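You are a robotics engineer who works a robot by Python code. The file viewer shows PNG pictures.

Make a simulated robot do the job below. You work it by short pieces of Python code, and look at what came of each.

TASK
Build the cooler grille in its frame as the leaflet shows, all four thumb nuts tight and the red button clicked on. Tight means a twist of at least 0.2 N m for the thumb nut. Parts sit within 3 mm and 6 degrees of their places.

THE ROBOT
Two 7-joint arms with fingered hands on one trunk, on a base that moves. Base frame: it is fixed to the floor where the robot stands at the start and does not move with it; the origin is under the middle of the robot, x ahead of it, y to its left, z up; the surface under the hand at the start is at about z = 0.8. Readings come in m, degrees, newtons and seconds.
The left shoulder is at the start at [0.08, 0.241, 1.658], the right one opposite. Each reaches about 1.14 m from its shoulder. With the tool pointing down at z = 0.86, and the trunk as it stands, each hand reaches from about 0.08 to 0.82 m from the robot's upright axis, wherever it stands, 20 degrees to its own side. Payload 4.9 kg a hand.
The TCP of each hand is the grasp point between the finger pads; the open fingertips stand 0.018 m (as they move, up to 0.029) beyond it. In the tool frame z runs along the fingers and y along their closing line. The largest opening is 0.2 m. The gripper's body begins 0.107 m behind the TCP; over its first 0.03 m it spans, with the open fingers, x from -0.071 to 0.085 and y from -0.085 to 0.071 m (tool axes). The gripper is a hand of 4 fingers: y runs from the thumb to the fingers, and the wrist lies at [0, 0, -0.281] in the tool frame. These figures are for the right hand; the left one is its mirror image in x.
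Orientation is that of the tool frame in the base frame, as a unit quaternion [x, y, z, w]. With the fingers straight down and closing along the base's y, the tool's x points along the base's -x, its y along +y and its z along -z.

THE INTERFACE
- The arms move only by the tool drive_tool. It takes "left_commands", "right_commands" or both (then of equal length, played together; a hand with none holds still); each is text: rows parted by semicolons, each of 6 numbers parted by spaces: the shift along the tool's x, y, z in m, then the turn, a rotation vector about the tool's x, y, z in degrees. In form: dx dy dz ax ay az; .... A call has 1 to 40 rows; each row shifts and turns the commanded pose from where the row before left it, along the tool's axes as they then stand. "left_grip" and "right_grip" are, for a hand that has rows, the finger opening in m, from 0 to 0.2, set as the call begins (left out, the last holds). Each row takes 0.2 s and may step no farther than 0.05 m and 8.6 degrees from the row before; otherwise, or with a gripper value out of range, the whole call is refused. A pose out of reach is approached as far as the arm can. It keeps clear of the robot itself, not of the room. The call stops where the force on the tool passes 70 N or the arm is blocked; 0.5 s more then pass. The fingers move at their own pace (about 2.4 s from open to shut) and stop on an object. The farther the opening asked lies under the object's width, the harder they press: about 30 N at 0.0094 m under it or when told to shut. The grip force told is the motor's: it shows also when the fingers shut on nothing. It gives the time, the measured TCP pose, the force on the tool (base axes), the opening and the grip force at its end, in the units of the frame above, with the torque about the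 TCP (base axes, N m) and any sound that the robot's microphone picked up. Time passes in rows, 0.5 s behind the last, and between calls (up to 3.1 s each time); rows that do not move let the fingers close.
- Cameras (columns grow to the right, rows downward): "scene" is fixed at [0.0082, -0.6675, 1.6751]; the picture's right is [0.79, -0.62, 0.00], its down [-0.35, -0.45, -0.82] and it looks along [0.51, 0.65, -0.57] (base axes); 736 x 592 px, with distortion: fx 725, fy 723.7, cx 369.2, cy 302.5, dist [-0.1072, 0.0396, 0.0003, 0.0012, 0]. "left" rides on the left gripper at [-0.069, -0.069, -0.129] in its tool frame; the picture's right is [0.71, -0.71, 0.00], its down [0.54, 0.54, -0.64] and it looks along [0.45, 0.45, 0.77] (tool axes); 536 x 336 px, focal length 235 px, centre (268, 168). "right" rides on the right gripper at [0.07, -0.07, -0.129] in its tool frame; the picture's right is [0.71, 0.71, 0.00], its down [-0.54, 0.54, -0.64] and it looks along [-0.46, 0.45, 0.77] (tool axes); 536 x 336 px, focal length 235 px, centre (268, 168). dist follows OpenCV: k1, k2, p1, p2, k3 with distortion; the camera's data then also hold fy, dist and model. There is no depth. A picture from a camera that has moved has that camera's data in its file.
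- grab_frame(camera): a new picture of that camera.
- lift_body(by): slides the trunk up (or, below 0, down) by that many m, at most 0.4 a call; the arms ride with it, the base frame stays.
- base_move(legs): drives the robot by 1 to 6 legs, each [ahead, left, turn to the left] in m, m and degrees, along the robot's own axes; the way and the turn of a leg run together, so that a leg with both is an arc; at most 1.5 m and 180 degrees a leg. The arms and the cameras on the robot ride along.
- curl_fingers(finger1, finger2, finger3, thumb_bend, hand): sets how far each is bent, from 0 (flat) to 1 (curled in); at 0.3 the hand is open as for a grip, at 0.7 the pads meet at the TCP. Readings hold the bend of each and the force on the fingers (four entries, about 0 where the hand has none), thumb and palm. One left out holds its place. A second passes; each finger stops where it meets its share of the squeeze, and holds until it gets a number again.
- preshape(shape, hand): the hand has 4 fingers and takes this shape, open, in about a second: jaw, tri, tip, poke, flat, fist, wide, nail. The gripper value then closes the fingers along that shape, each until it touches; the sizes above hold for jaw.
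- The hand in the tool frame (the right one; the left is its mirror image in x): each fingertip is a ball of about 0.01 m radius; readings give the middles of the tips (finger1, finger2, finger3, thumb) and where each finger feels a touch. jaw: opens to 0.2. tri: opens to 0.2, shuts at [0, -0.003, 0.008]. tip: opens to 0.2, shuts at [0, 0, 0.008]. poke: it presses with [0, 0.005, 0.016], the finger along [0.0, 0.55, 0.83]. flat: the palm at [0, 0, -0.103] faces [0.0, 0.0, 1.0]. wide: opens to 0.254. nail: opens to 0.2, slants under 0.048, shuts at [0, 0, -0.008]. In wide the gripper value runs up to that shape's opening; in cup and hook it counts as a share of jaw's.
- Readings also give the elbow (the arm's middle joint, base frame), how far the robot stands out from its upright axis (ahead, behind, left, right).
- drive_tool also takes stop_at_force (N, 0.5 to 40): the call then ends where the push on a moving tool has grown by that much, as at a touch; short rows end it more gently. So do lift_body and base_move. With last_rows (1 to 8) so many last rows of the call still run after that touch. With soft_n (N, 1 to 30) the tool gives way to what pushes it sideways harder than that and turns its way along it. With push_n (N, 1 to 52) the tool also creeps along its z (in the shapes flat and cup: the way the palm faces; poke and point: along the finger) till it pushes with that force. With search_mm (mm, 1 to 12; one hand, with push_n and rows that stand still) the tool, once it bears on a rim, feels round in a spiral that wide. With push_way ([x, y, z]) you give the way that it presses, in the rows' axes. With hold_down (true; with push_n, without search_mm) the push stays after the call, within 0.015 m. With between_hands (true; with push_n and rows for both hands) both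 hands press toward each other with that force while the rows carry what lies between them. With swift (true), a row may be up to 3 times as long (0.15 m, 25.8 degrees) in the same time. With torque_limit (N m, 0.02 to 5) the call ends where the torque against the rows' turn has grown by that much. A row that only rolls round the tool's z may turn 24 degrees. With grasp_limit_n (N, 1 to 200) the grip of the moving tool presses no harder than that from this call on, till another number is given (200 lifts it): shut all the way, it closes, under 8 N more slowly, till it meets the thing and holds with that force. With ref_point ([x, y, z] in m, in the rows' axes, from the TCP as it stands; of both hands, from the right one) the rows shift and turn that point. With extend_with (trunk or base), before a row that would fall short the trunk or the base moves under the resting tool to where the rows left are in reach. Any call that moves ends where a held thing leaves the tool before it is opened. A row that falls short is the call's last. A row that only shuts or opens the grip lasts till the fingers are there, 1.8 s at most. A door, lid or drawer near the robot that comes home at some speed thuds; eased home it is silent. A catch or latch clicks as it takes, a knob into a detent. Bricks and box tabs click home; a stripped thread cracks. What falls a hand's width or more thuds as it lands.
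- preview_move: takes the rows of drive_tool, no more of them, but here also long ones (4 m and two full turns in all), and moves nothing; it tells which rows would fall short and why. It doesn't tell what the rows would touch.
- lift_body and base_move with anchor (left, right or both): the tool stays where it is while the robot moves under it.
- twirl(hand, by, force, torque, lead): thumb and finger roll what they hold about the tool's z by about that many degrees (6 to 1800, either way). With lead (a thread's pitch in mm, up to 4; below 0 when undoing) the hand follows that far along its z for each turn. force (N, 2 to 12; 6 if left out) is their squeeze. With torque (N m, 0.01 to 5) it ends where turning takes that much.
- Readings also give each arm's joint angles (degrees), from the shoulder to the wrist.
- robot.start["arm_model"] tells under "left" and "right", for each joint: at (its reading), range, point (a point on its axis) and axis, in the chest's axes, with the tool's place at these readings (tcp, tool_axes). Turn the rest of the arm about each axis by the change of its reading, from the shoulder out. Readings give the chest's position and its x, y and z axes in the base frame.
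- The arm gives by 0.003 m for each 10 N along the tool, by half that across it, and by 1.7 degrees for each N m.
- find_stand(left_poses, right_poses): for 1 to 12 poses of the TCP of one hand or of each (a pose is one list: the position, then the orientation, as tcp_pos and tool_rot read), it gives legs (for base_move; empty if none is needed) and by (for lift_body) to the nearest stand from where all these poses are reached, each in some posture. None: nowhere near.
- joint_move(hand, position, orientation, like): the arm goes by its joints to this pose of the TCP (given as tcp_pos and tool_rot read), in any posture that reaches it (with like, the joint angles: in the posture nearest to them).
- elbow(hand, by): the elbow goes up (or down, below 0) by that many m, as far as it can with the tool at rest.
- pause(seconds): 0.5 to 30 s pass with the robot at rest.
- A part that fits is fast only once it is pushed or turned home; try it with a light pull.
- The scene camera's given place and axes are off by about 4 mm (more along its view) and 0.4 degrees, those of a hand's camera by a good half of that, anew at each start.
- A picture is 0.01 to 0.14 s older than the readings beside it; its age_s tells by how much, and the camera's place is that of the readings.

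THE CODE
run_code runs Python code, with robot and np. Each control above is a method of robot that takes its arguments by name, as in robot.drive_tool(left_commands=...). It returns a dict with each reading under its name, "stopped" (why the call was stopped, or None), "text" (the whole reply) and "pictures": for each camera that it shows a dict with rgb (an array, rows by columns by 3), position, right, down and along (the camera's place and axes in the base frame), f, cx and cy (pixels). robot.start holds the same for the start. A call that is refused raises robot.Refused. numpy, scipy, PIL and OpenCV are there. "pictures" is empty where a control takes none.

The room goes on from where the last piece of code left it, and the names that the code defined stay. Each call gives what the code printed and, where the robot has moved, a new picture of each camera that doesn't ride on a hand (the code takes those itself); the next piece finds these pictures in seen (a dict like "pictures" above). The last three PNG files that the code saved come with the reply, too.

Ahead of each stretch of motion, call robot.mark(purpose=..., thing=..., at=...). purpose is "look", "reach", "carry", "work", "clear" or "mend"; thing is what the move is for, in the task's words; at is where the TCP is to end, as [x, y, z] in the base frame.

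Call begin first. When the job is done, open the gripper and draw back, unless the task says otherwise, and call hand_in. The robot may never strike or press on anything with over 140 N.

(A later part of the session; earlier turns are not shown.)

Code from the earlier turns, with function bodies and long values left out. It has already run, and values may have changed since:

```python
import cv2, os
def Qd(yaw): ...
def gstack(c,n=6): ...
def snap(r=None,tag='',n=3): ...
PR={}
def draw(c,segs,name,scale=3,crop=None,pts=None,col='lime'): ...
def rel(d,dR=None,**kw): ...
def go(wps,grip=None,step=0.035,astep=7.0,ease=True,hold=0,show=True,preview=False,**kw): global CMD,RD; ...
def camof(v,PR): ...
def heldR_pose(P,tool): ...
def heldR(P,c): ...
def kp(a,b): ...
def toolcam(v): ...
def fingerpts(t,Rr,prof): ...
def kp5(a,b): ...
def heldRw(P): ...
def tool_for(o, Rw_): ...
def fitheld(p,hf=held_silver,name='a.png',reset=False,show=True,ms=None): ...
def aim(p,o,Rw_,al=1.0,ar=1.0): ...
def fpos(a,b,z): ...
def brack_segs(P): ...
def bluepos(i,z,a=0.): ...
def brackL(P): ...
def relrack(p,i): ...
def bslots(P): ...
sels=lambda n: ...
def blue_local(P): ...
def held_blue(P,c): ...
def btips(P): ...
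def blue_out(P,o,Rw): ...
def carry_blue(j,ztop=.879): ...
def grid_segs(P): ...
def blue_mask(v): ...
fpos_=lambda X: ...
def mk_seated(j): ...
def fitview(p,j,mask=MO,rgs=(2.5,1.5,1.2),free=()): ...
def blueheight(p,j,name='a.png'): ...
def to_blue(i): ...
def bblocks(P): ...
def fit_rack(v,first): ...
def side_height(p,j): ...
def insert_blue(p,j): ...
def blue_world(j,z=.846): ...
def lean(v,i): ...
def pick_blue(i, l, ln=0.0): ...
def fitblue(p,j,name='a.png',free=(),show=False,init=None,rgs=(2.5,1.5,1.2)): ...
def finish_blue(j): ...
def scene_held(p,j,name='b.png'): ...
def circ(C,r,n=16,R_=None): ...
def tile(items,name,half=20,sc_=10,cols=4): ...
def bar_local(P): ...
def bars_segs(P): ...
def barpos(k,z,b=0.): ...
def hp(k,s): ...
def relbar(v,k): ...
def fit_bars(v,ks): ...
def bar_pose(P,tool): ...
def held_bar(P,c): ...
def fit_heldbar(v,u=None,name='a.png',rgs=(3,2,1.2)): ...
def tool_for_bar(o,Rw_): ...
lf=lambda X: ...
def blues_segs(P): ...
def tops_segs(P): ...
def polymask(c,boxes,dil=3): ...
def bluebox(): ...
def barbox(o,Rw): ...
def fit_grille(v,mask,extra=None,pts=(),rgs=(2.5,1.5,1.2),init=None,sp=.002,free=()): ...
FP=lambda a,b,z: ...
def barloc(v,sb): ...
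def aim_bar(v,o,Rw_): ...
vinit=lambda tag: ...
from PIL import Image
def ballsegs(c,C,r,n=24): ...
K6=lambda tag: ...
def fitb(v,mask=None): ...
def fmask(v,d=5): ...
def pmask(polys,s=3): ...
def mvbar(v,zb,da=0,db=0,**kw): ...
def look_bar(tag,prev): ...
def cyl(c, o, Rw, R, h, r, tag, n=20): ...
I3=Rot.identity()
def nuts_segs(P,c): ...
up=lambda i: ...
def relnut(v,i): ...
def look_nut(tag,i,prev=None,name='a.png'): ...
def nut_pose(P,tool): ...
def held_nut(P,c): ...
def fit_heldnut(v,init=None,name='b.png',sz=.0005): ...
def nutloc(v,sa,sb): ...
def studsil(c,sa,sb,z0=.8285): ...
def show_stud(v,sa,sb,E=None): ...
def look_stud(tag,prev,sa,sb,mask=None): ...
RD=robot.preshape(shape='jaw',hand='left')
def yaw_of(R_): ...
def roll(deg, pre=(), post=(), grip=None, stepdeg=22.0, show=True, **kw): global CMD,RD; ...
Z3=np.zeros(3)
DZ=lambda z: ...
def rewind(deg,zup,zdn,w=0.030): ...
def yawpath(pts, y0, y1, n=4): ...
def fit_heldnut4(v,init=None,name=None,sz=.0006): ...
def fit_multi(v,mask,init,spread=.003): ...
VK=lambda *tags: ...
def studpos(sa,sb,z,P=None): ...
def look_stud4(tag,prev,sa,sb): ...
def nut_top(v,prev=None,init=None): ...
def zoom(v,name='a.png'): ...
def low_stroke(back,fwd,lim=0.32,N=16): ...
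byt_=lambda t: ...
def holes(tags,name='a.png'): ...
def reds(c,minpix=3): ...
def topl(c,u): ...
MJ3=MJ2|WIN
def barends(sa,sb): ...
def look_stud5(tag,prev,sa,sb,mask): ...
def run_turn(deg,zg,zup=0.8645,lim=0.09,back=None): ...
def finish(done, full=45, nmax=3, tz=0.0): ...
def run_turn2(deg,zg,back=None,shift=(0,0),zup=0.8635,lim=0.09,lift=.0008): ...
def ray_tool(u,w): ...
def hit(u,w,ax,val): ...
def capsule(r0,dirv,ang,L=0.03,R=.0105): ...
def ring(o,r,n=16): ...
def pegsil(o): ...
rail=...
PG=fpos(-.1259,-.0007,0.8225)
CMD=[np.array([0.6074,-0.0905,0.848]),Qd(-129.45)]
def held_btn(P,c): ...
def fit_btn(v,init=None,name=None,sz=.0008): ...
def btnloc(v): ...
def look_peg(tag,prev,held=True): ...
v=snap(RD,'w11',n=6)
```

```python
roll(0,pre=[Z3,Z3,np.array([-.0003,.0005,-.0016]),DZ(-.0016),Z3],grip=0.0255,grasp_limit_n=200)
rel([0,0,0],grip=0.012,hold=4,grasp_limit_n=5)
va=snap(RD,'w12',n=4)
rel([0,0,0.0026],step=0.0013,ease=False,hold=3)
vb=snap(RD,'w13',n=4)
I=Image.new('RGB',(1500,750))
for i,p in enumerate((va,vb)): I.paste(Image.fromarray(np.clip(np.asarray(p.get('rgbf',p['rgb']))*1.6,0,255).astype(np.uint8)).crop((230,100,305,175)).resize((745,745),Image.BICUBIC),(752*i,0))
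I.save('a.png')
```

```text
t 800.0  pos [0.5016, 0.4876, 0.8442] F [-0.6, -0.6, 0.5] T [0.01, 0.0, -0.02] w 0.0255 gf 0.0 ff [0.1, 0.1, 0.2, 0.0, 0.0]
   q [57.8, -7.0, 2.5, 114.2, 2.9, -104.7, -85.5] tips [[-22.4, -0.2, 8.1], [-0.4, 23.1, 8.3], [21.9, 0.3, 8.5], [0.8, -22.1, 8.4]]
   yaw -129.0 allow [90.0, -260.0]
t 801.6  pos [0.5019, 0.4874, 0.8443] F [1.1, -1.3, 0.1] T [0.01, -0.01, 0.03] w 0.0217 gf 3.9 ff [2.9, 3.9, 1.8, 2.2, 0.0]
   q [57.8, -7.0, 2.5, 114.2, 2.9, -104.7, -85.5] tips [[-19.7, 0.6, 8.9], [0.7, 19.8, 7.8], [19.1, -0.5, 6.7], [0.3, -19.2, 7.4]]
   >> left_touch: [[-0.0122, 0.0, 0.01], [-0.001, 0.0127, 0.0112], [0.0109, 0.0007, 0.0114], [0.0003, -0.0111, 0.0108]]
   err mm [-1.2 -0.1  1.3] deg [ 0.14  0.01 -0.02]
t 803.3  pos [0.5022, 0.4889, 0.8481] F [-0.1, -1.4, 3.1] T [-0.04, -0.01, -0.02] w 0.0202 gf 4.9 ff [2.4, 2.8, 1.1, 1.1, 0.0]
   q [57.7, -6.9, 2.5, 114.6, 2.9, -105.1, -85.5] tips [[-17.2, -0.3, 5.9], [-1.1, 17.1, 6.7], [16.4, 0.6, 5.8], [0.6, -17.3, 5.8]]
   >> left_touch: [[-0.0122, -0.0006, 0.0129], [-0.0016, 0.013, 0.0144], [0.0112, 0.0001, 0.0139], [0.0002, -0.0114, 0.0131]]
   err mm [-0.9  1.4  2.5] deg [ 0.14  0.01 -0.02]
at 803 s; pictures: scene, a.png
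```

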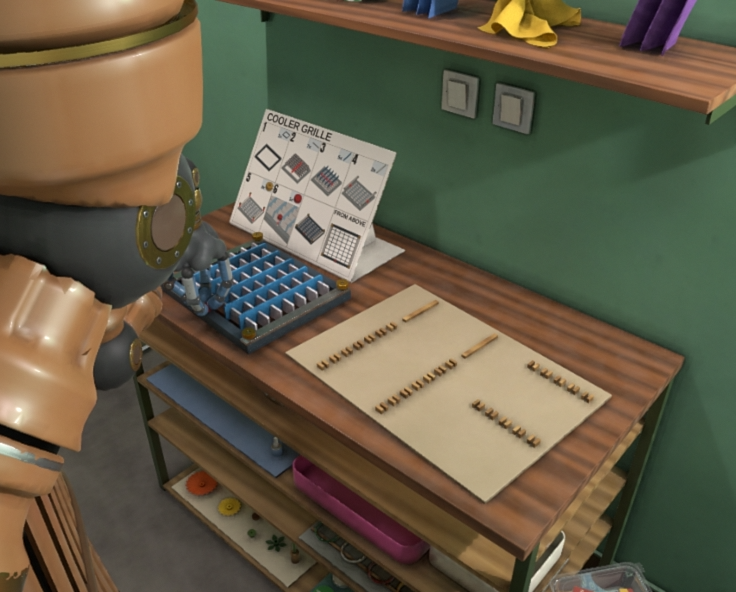

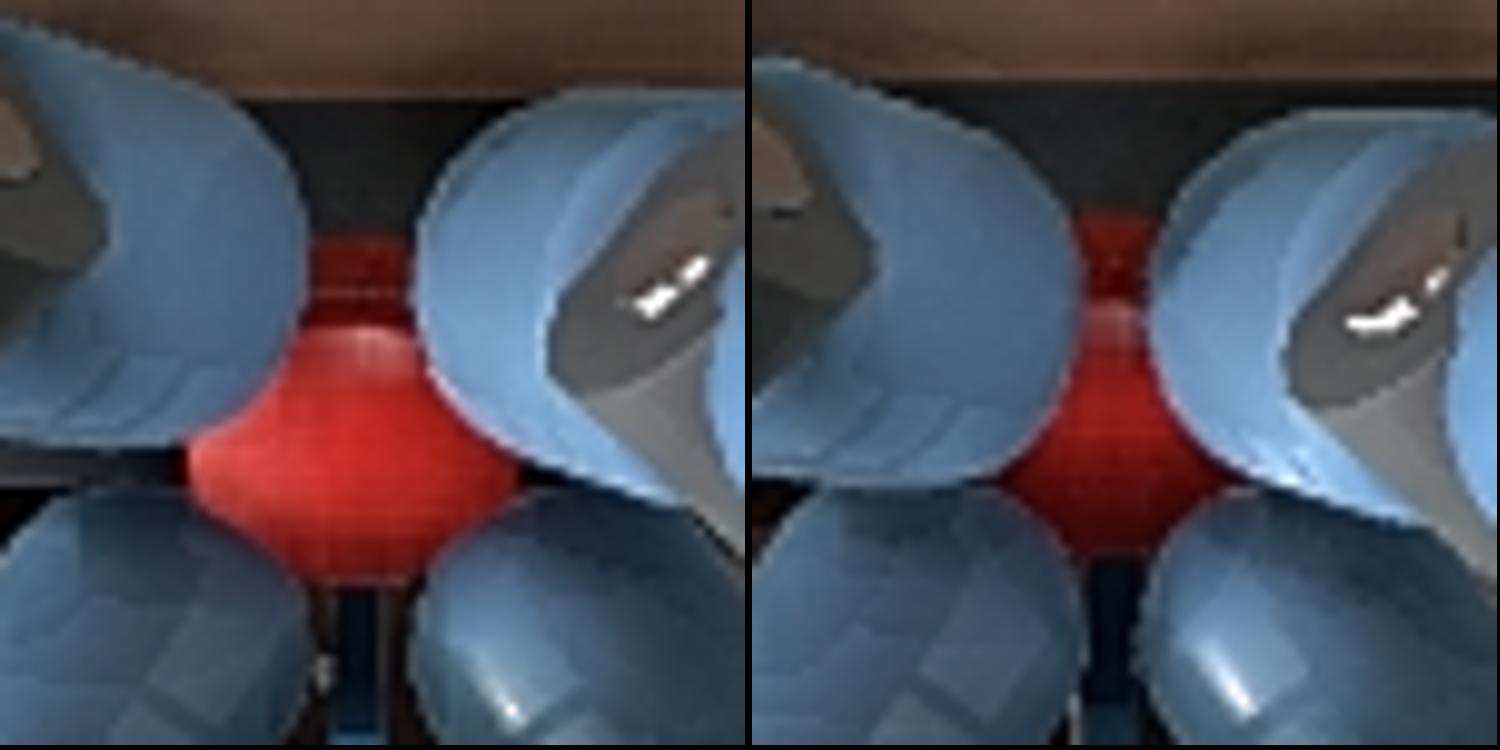

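```python
robot.mark(purpose='clear',thing='red button',at=[0.49,0.486,0.97])
roll(0,pre=[Z3,DZ(.003),DZ(.008),DZ(.014)],grip=0.028,grasp_limit_n=200)
v1=snap(RD,'w14',n=6)
go([(np.array([0.50,0.487,0.92]),Qd(-129)),(np.array([0.495,0.486,0.97]),Qd(-129))],grip=0.2,step=0.015,hold=1)
v2=snap(RD,'w15',n=8)
zoom(v1,'a.png')
Image.fromarray(np.clip(v2.get('rgbf',v2['rgb']),0,255).astype(np.uint8)).resize((1608,1008),Image.BICUBIC).save('b.png')
```

```text
t 805.3  pos [0.5025, 0.4865, 0.871] F [-0.1, -0.7, 0.4] T [-0.02, 0.01, 0.0] w 0.0284 gf 0.1 ff [0.0, 0.0, 0.1, 0.0, 0.1]
   q [57.5, -6.2, 2.8, 117.3, 2.9, -108.4, -85.4] tips [[-24.5, -0.6, 8.2], [0.2, 23.9, 8.0], [24.1, 0.3, 8.2], [-0.1, -24.6, 7.7]]
   yaw -129.1 allow [90.0, -260.0]
t 813.5  pos [0.4945, 0.4865, 0.9723] F [0.8, 0.0, -0.1] T [-0.01, 0.03, -0.01] w 0.1997 gf 0.1 ff [0.1, 0.0, 0.0, 0.1, 0.0]
   q [-47.7, -53.5, 72.3, 126.4, 50.7, -98.7, -29.2] tips [[-109.6, -0.8, 7.8], [-0.5, 110.3, 7.9], [110.1, 0.4, 7.8], [-0.2, -110.3, 7.8]]
   err mm [-0.5  0.5  2.3] deg [ 0.04 -0.36  0.08]
at 813 s; pictures: scene, a.png, b.png
```

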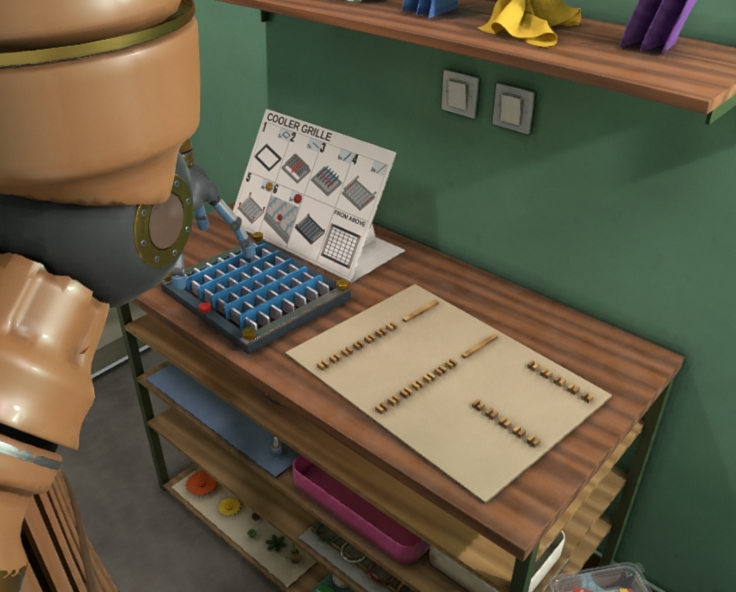

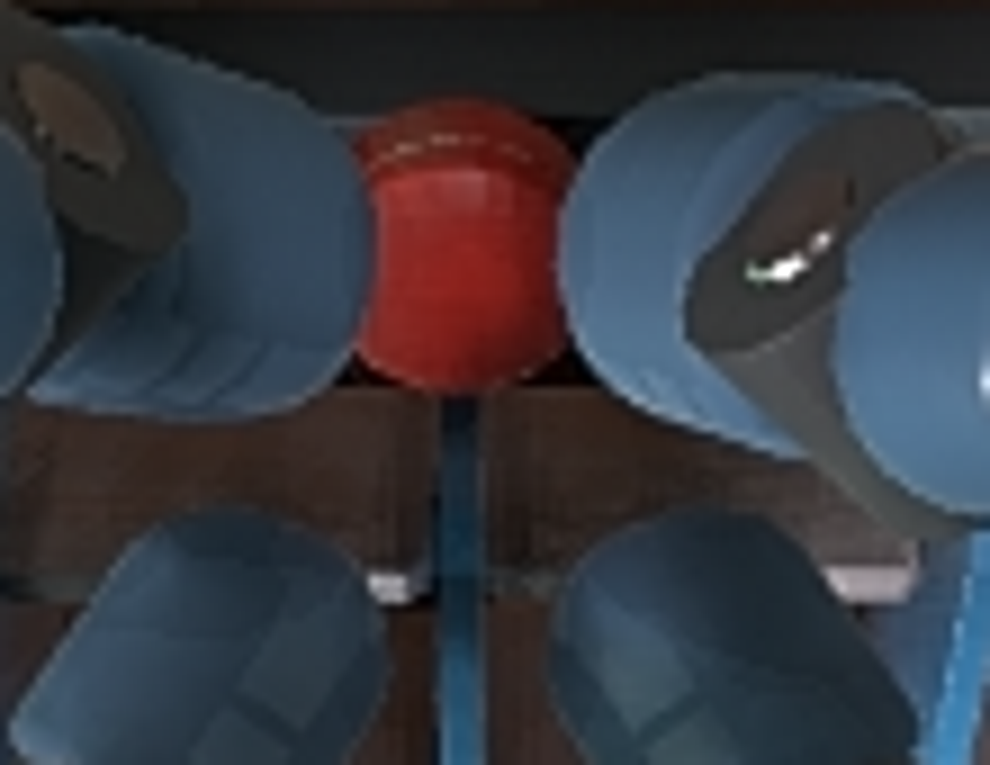

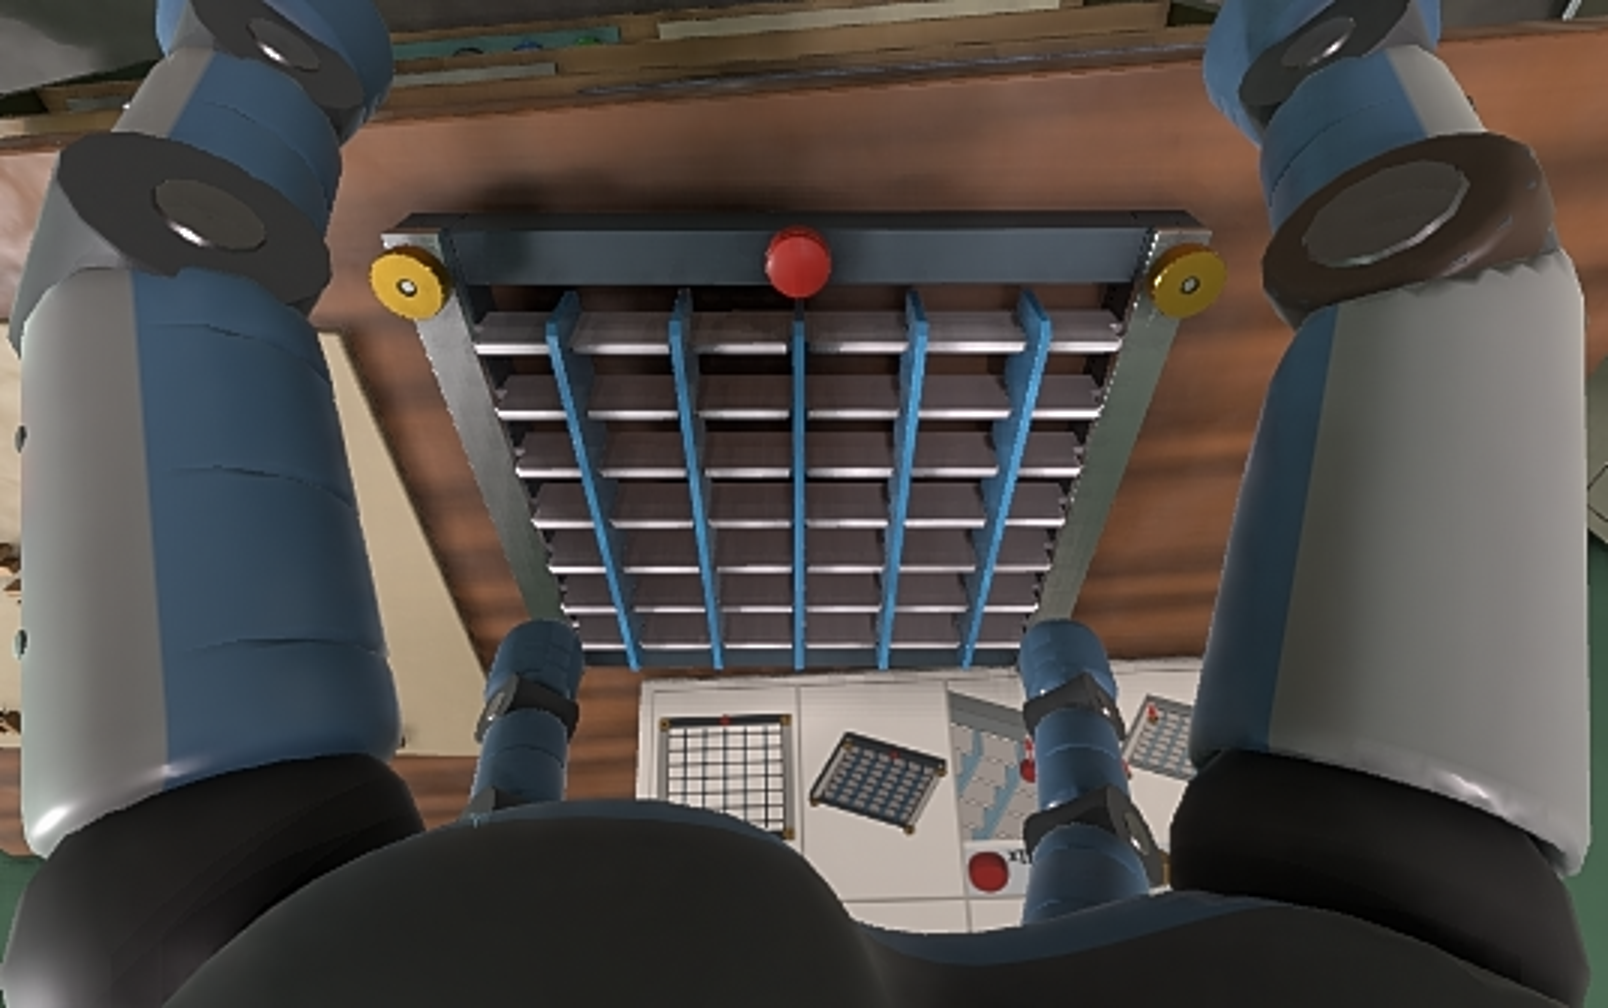

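```python
m=np.zeros((336,536),np.uint8);cv2.fillPoly(m,[np.array([(120,60),(415,60),(400,110),(345,205),(338,224),(196,224),(190,205),(135,110)])],1)
E=fit_multi(v2,m,list(vinit('w6')),.003)
c=camof(v2,PR)
def parts(c):
    sg=list(cyl(c,PG+[0,0,.0095],I3,.012,.0095,0,'')[1])
    for sa in(-1,1):
        for sb in(-1,1): sg+=list(cyl(c,studpos(sa,sb,0.8425),I3,PR['u_R'],PR['u_h'],PR['u_r'],'')[1])
    return np.array(sg)
draw(c,np.concatenate([blues_segs(PR)[1],tops_segs(PR)[1],parts(c)]),'a.png',5,(115,60,420,235))
E1=fit_multi(v1,MJ3,list(vinit('w7')),.002);c1=camof(v1,PR)
draw(c1,np.concatenate([parts(c1),rail]),'b.png',14,(232,95,302,165))
s0=robot.start['pictures']['scene']['rgb'];s1=gstack('scene',4)['rgb']
I=Image.new('RGB',(1472,592));I.paste(Image.fromarray(s0),(0,0));I.paste(Image.fromarray(s1),(736,0));I.save('c.png')
```

```text
edge w15 blues_segs 80 med|r| px 0.1
 edge w15 tops_segs 179 med|r| px 0.15
vw15_x=-0.0026(0.0002)  vw15_rx=0.1504(0.0791)  vw15_y=-0.0000(0.0003)  vw15_ry=0.1134(0.0779)  vw15_z=-0.0032(0.0004)  vw15_rz=-0.2355(0.0540)
 edge w14 blues_segs 27 med|r| px 0.31
 edge w14 tops_segs 63 med|r| px 0.16
vw14_x=-0.0021(0.0004)  vw14_rx=0.0091(0.0987)  vw14_y=0.0006(0.0003)  vw14_ry=-0.1104(0.0925)  vw14_z=-0.0028(0.0005)  vw14_rz=-0.2281(0.0921)
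at 813 s; pictures: a.png, b.png, c.png
```

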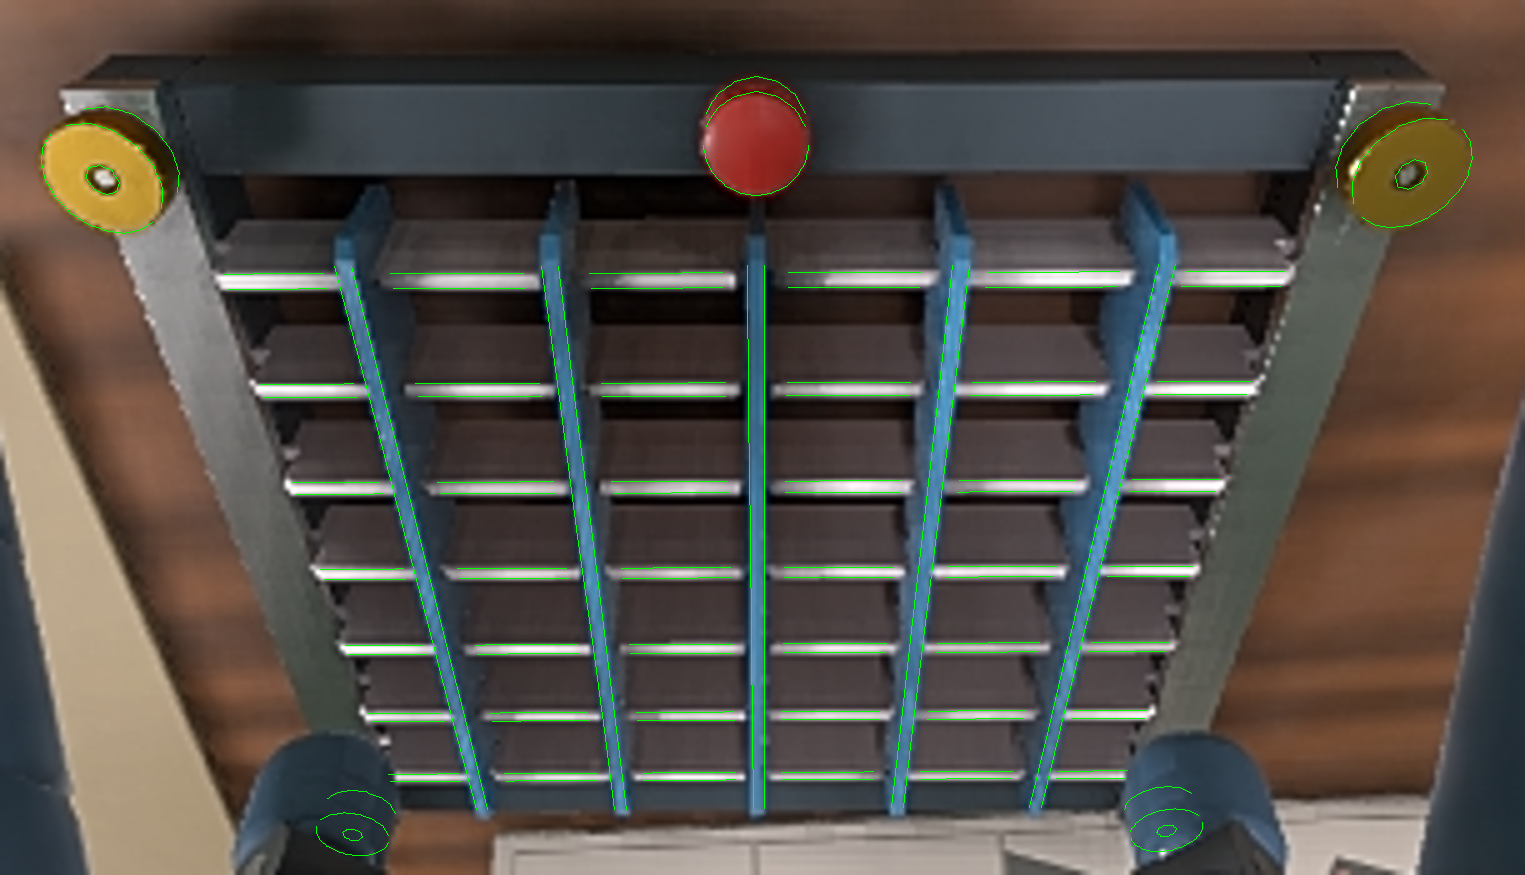

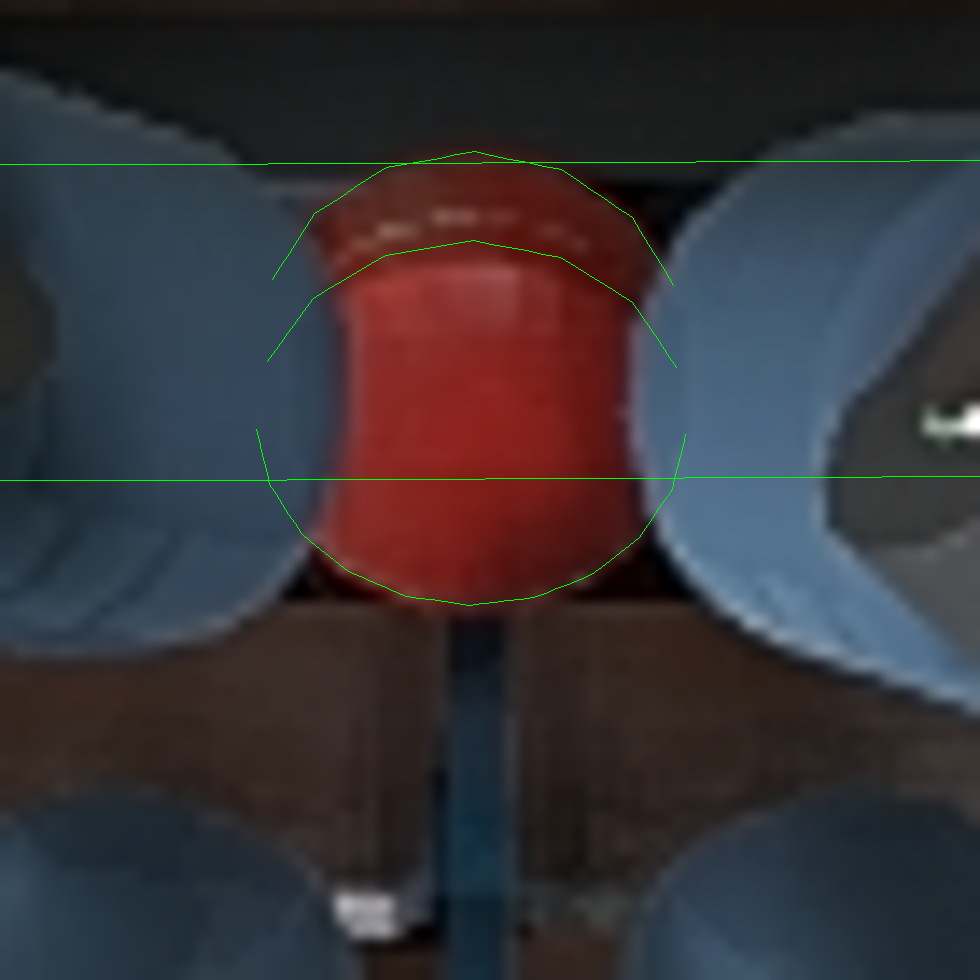

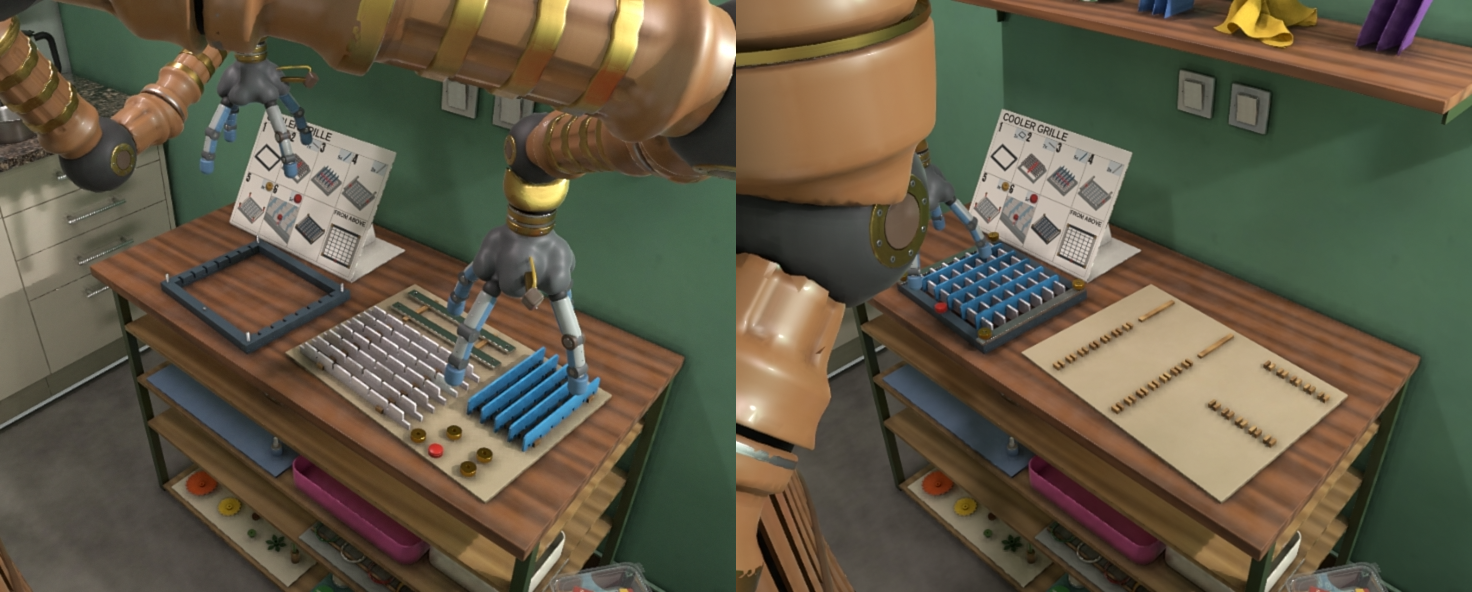

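Request:
hand_in()

```text
Handed in.
```

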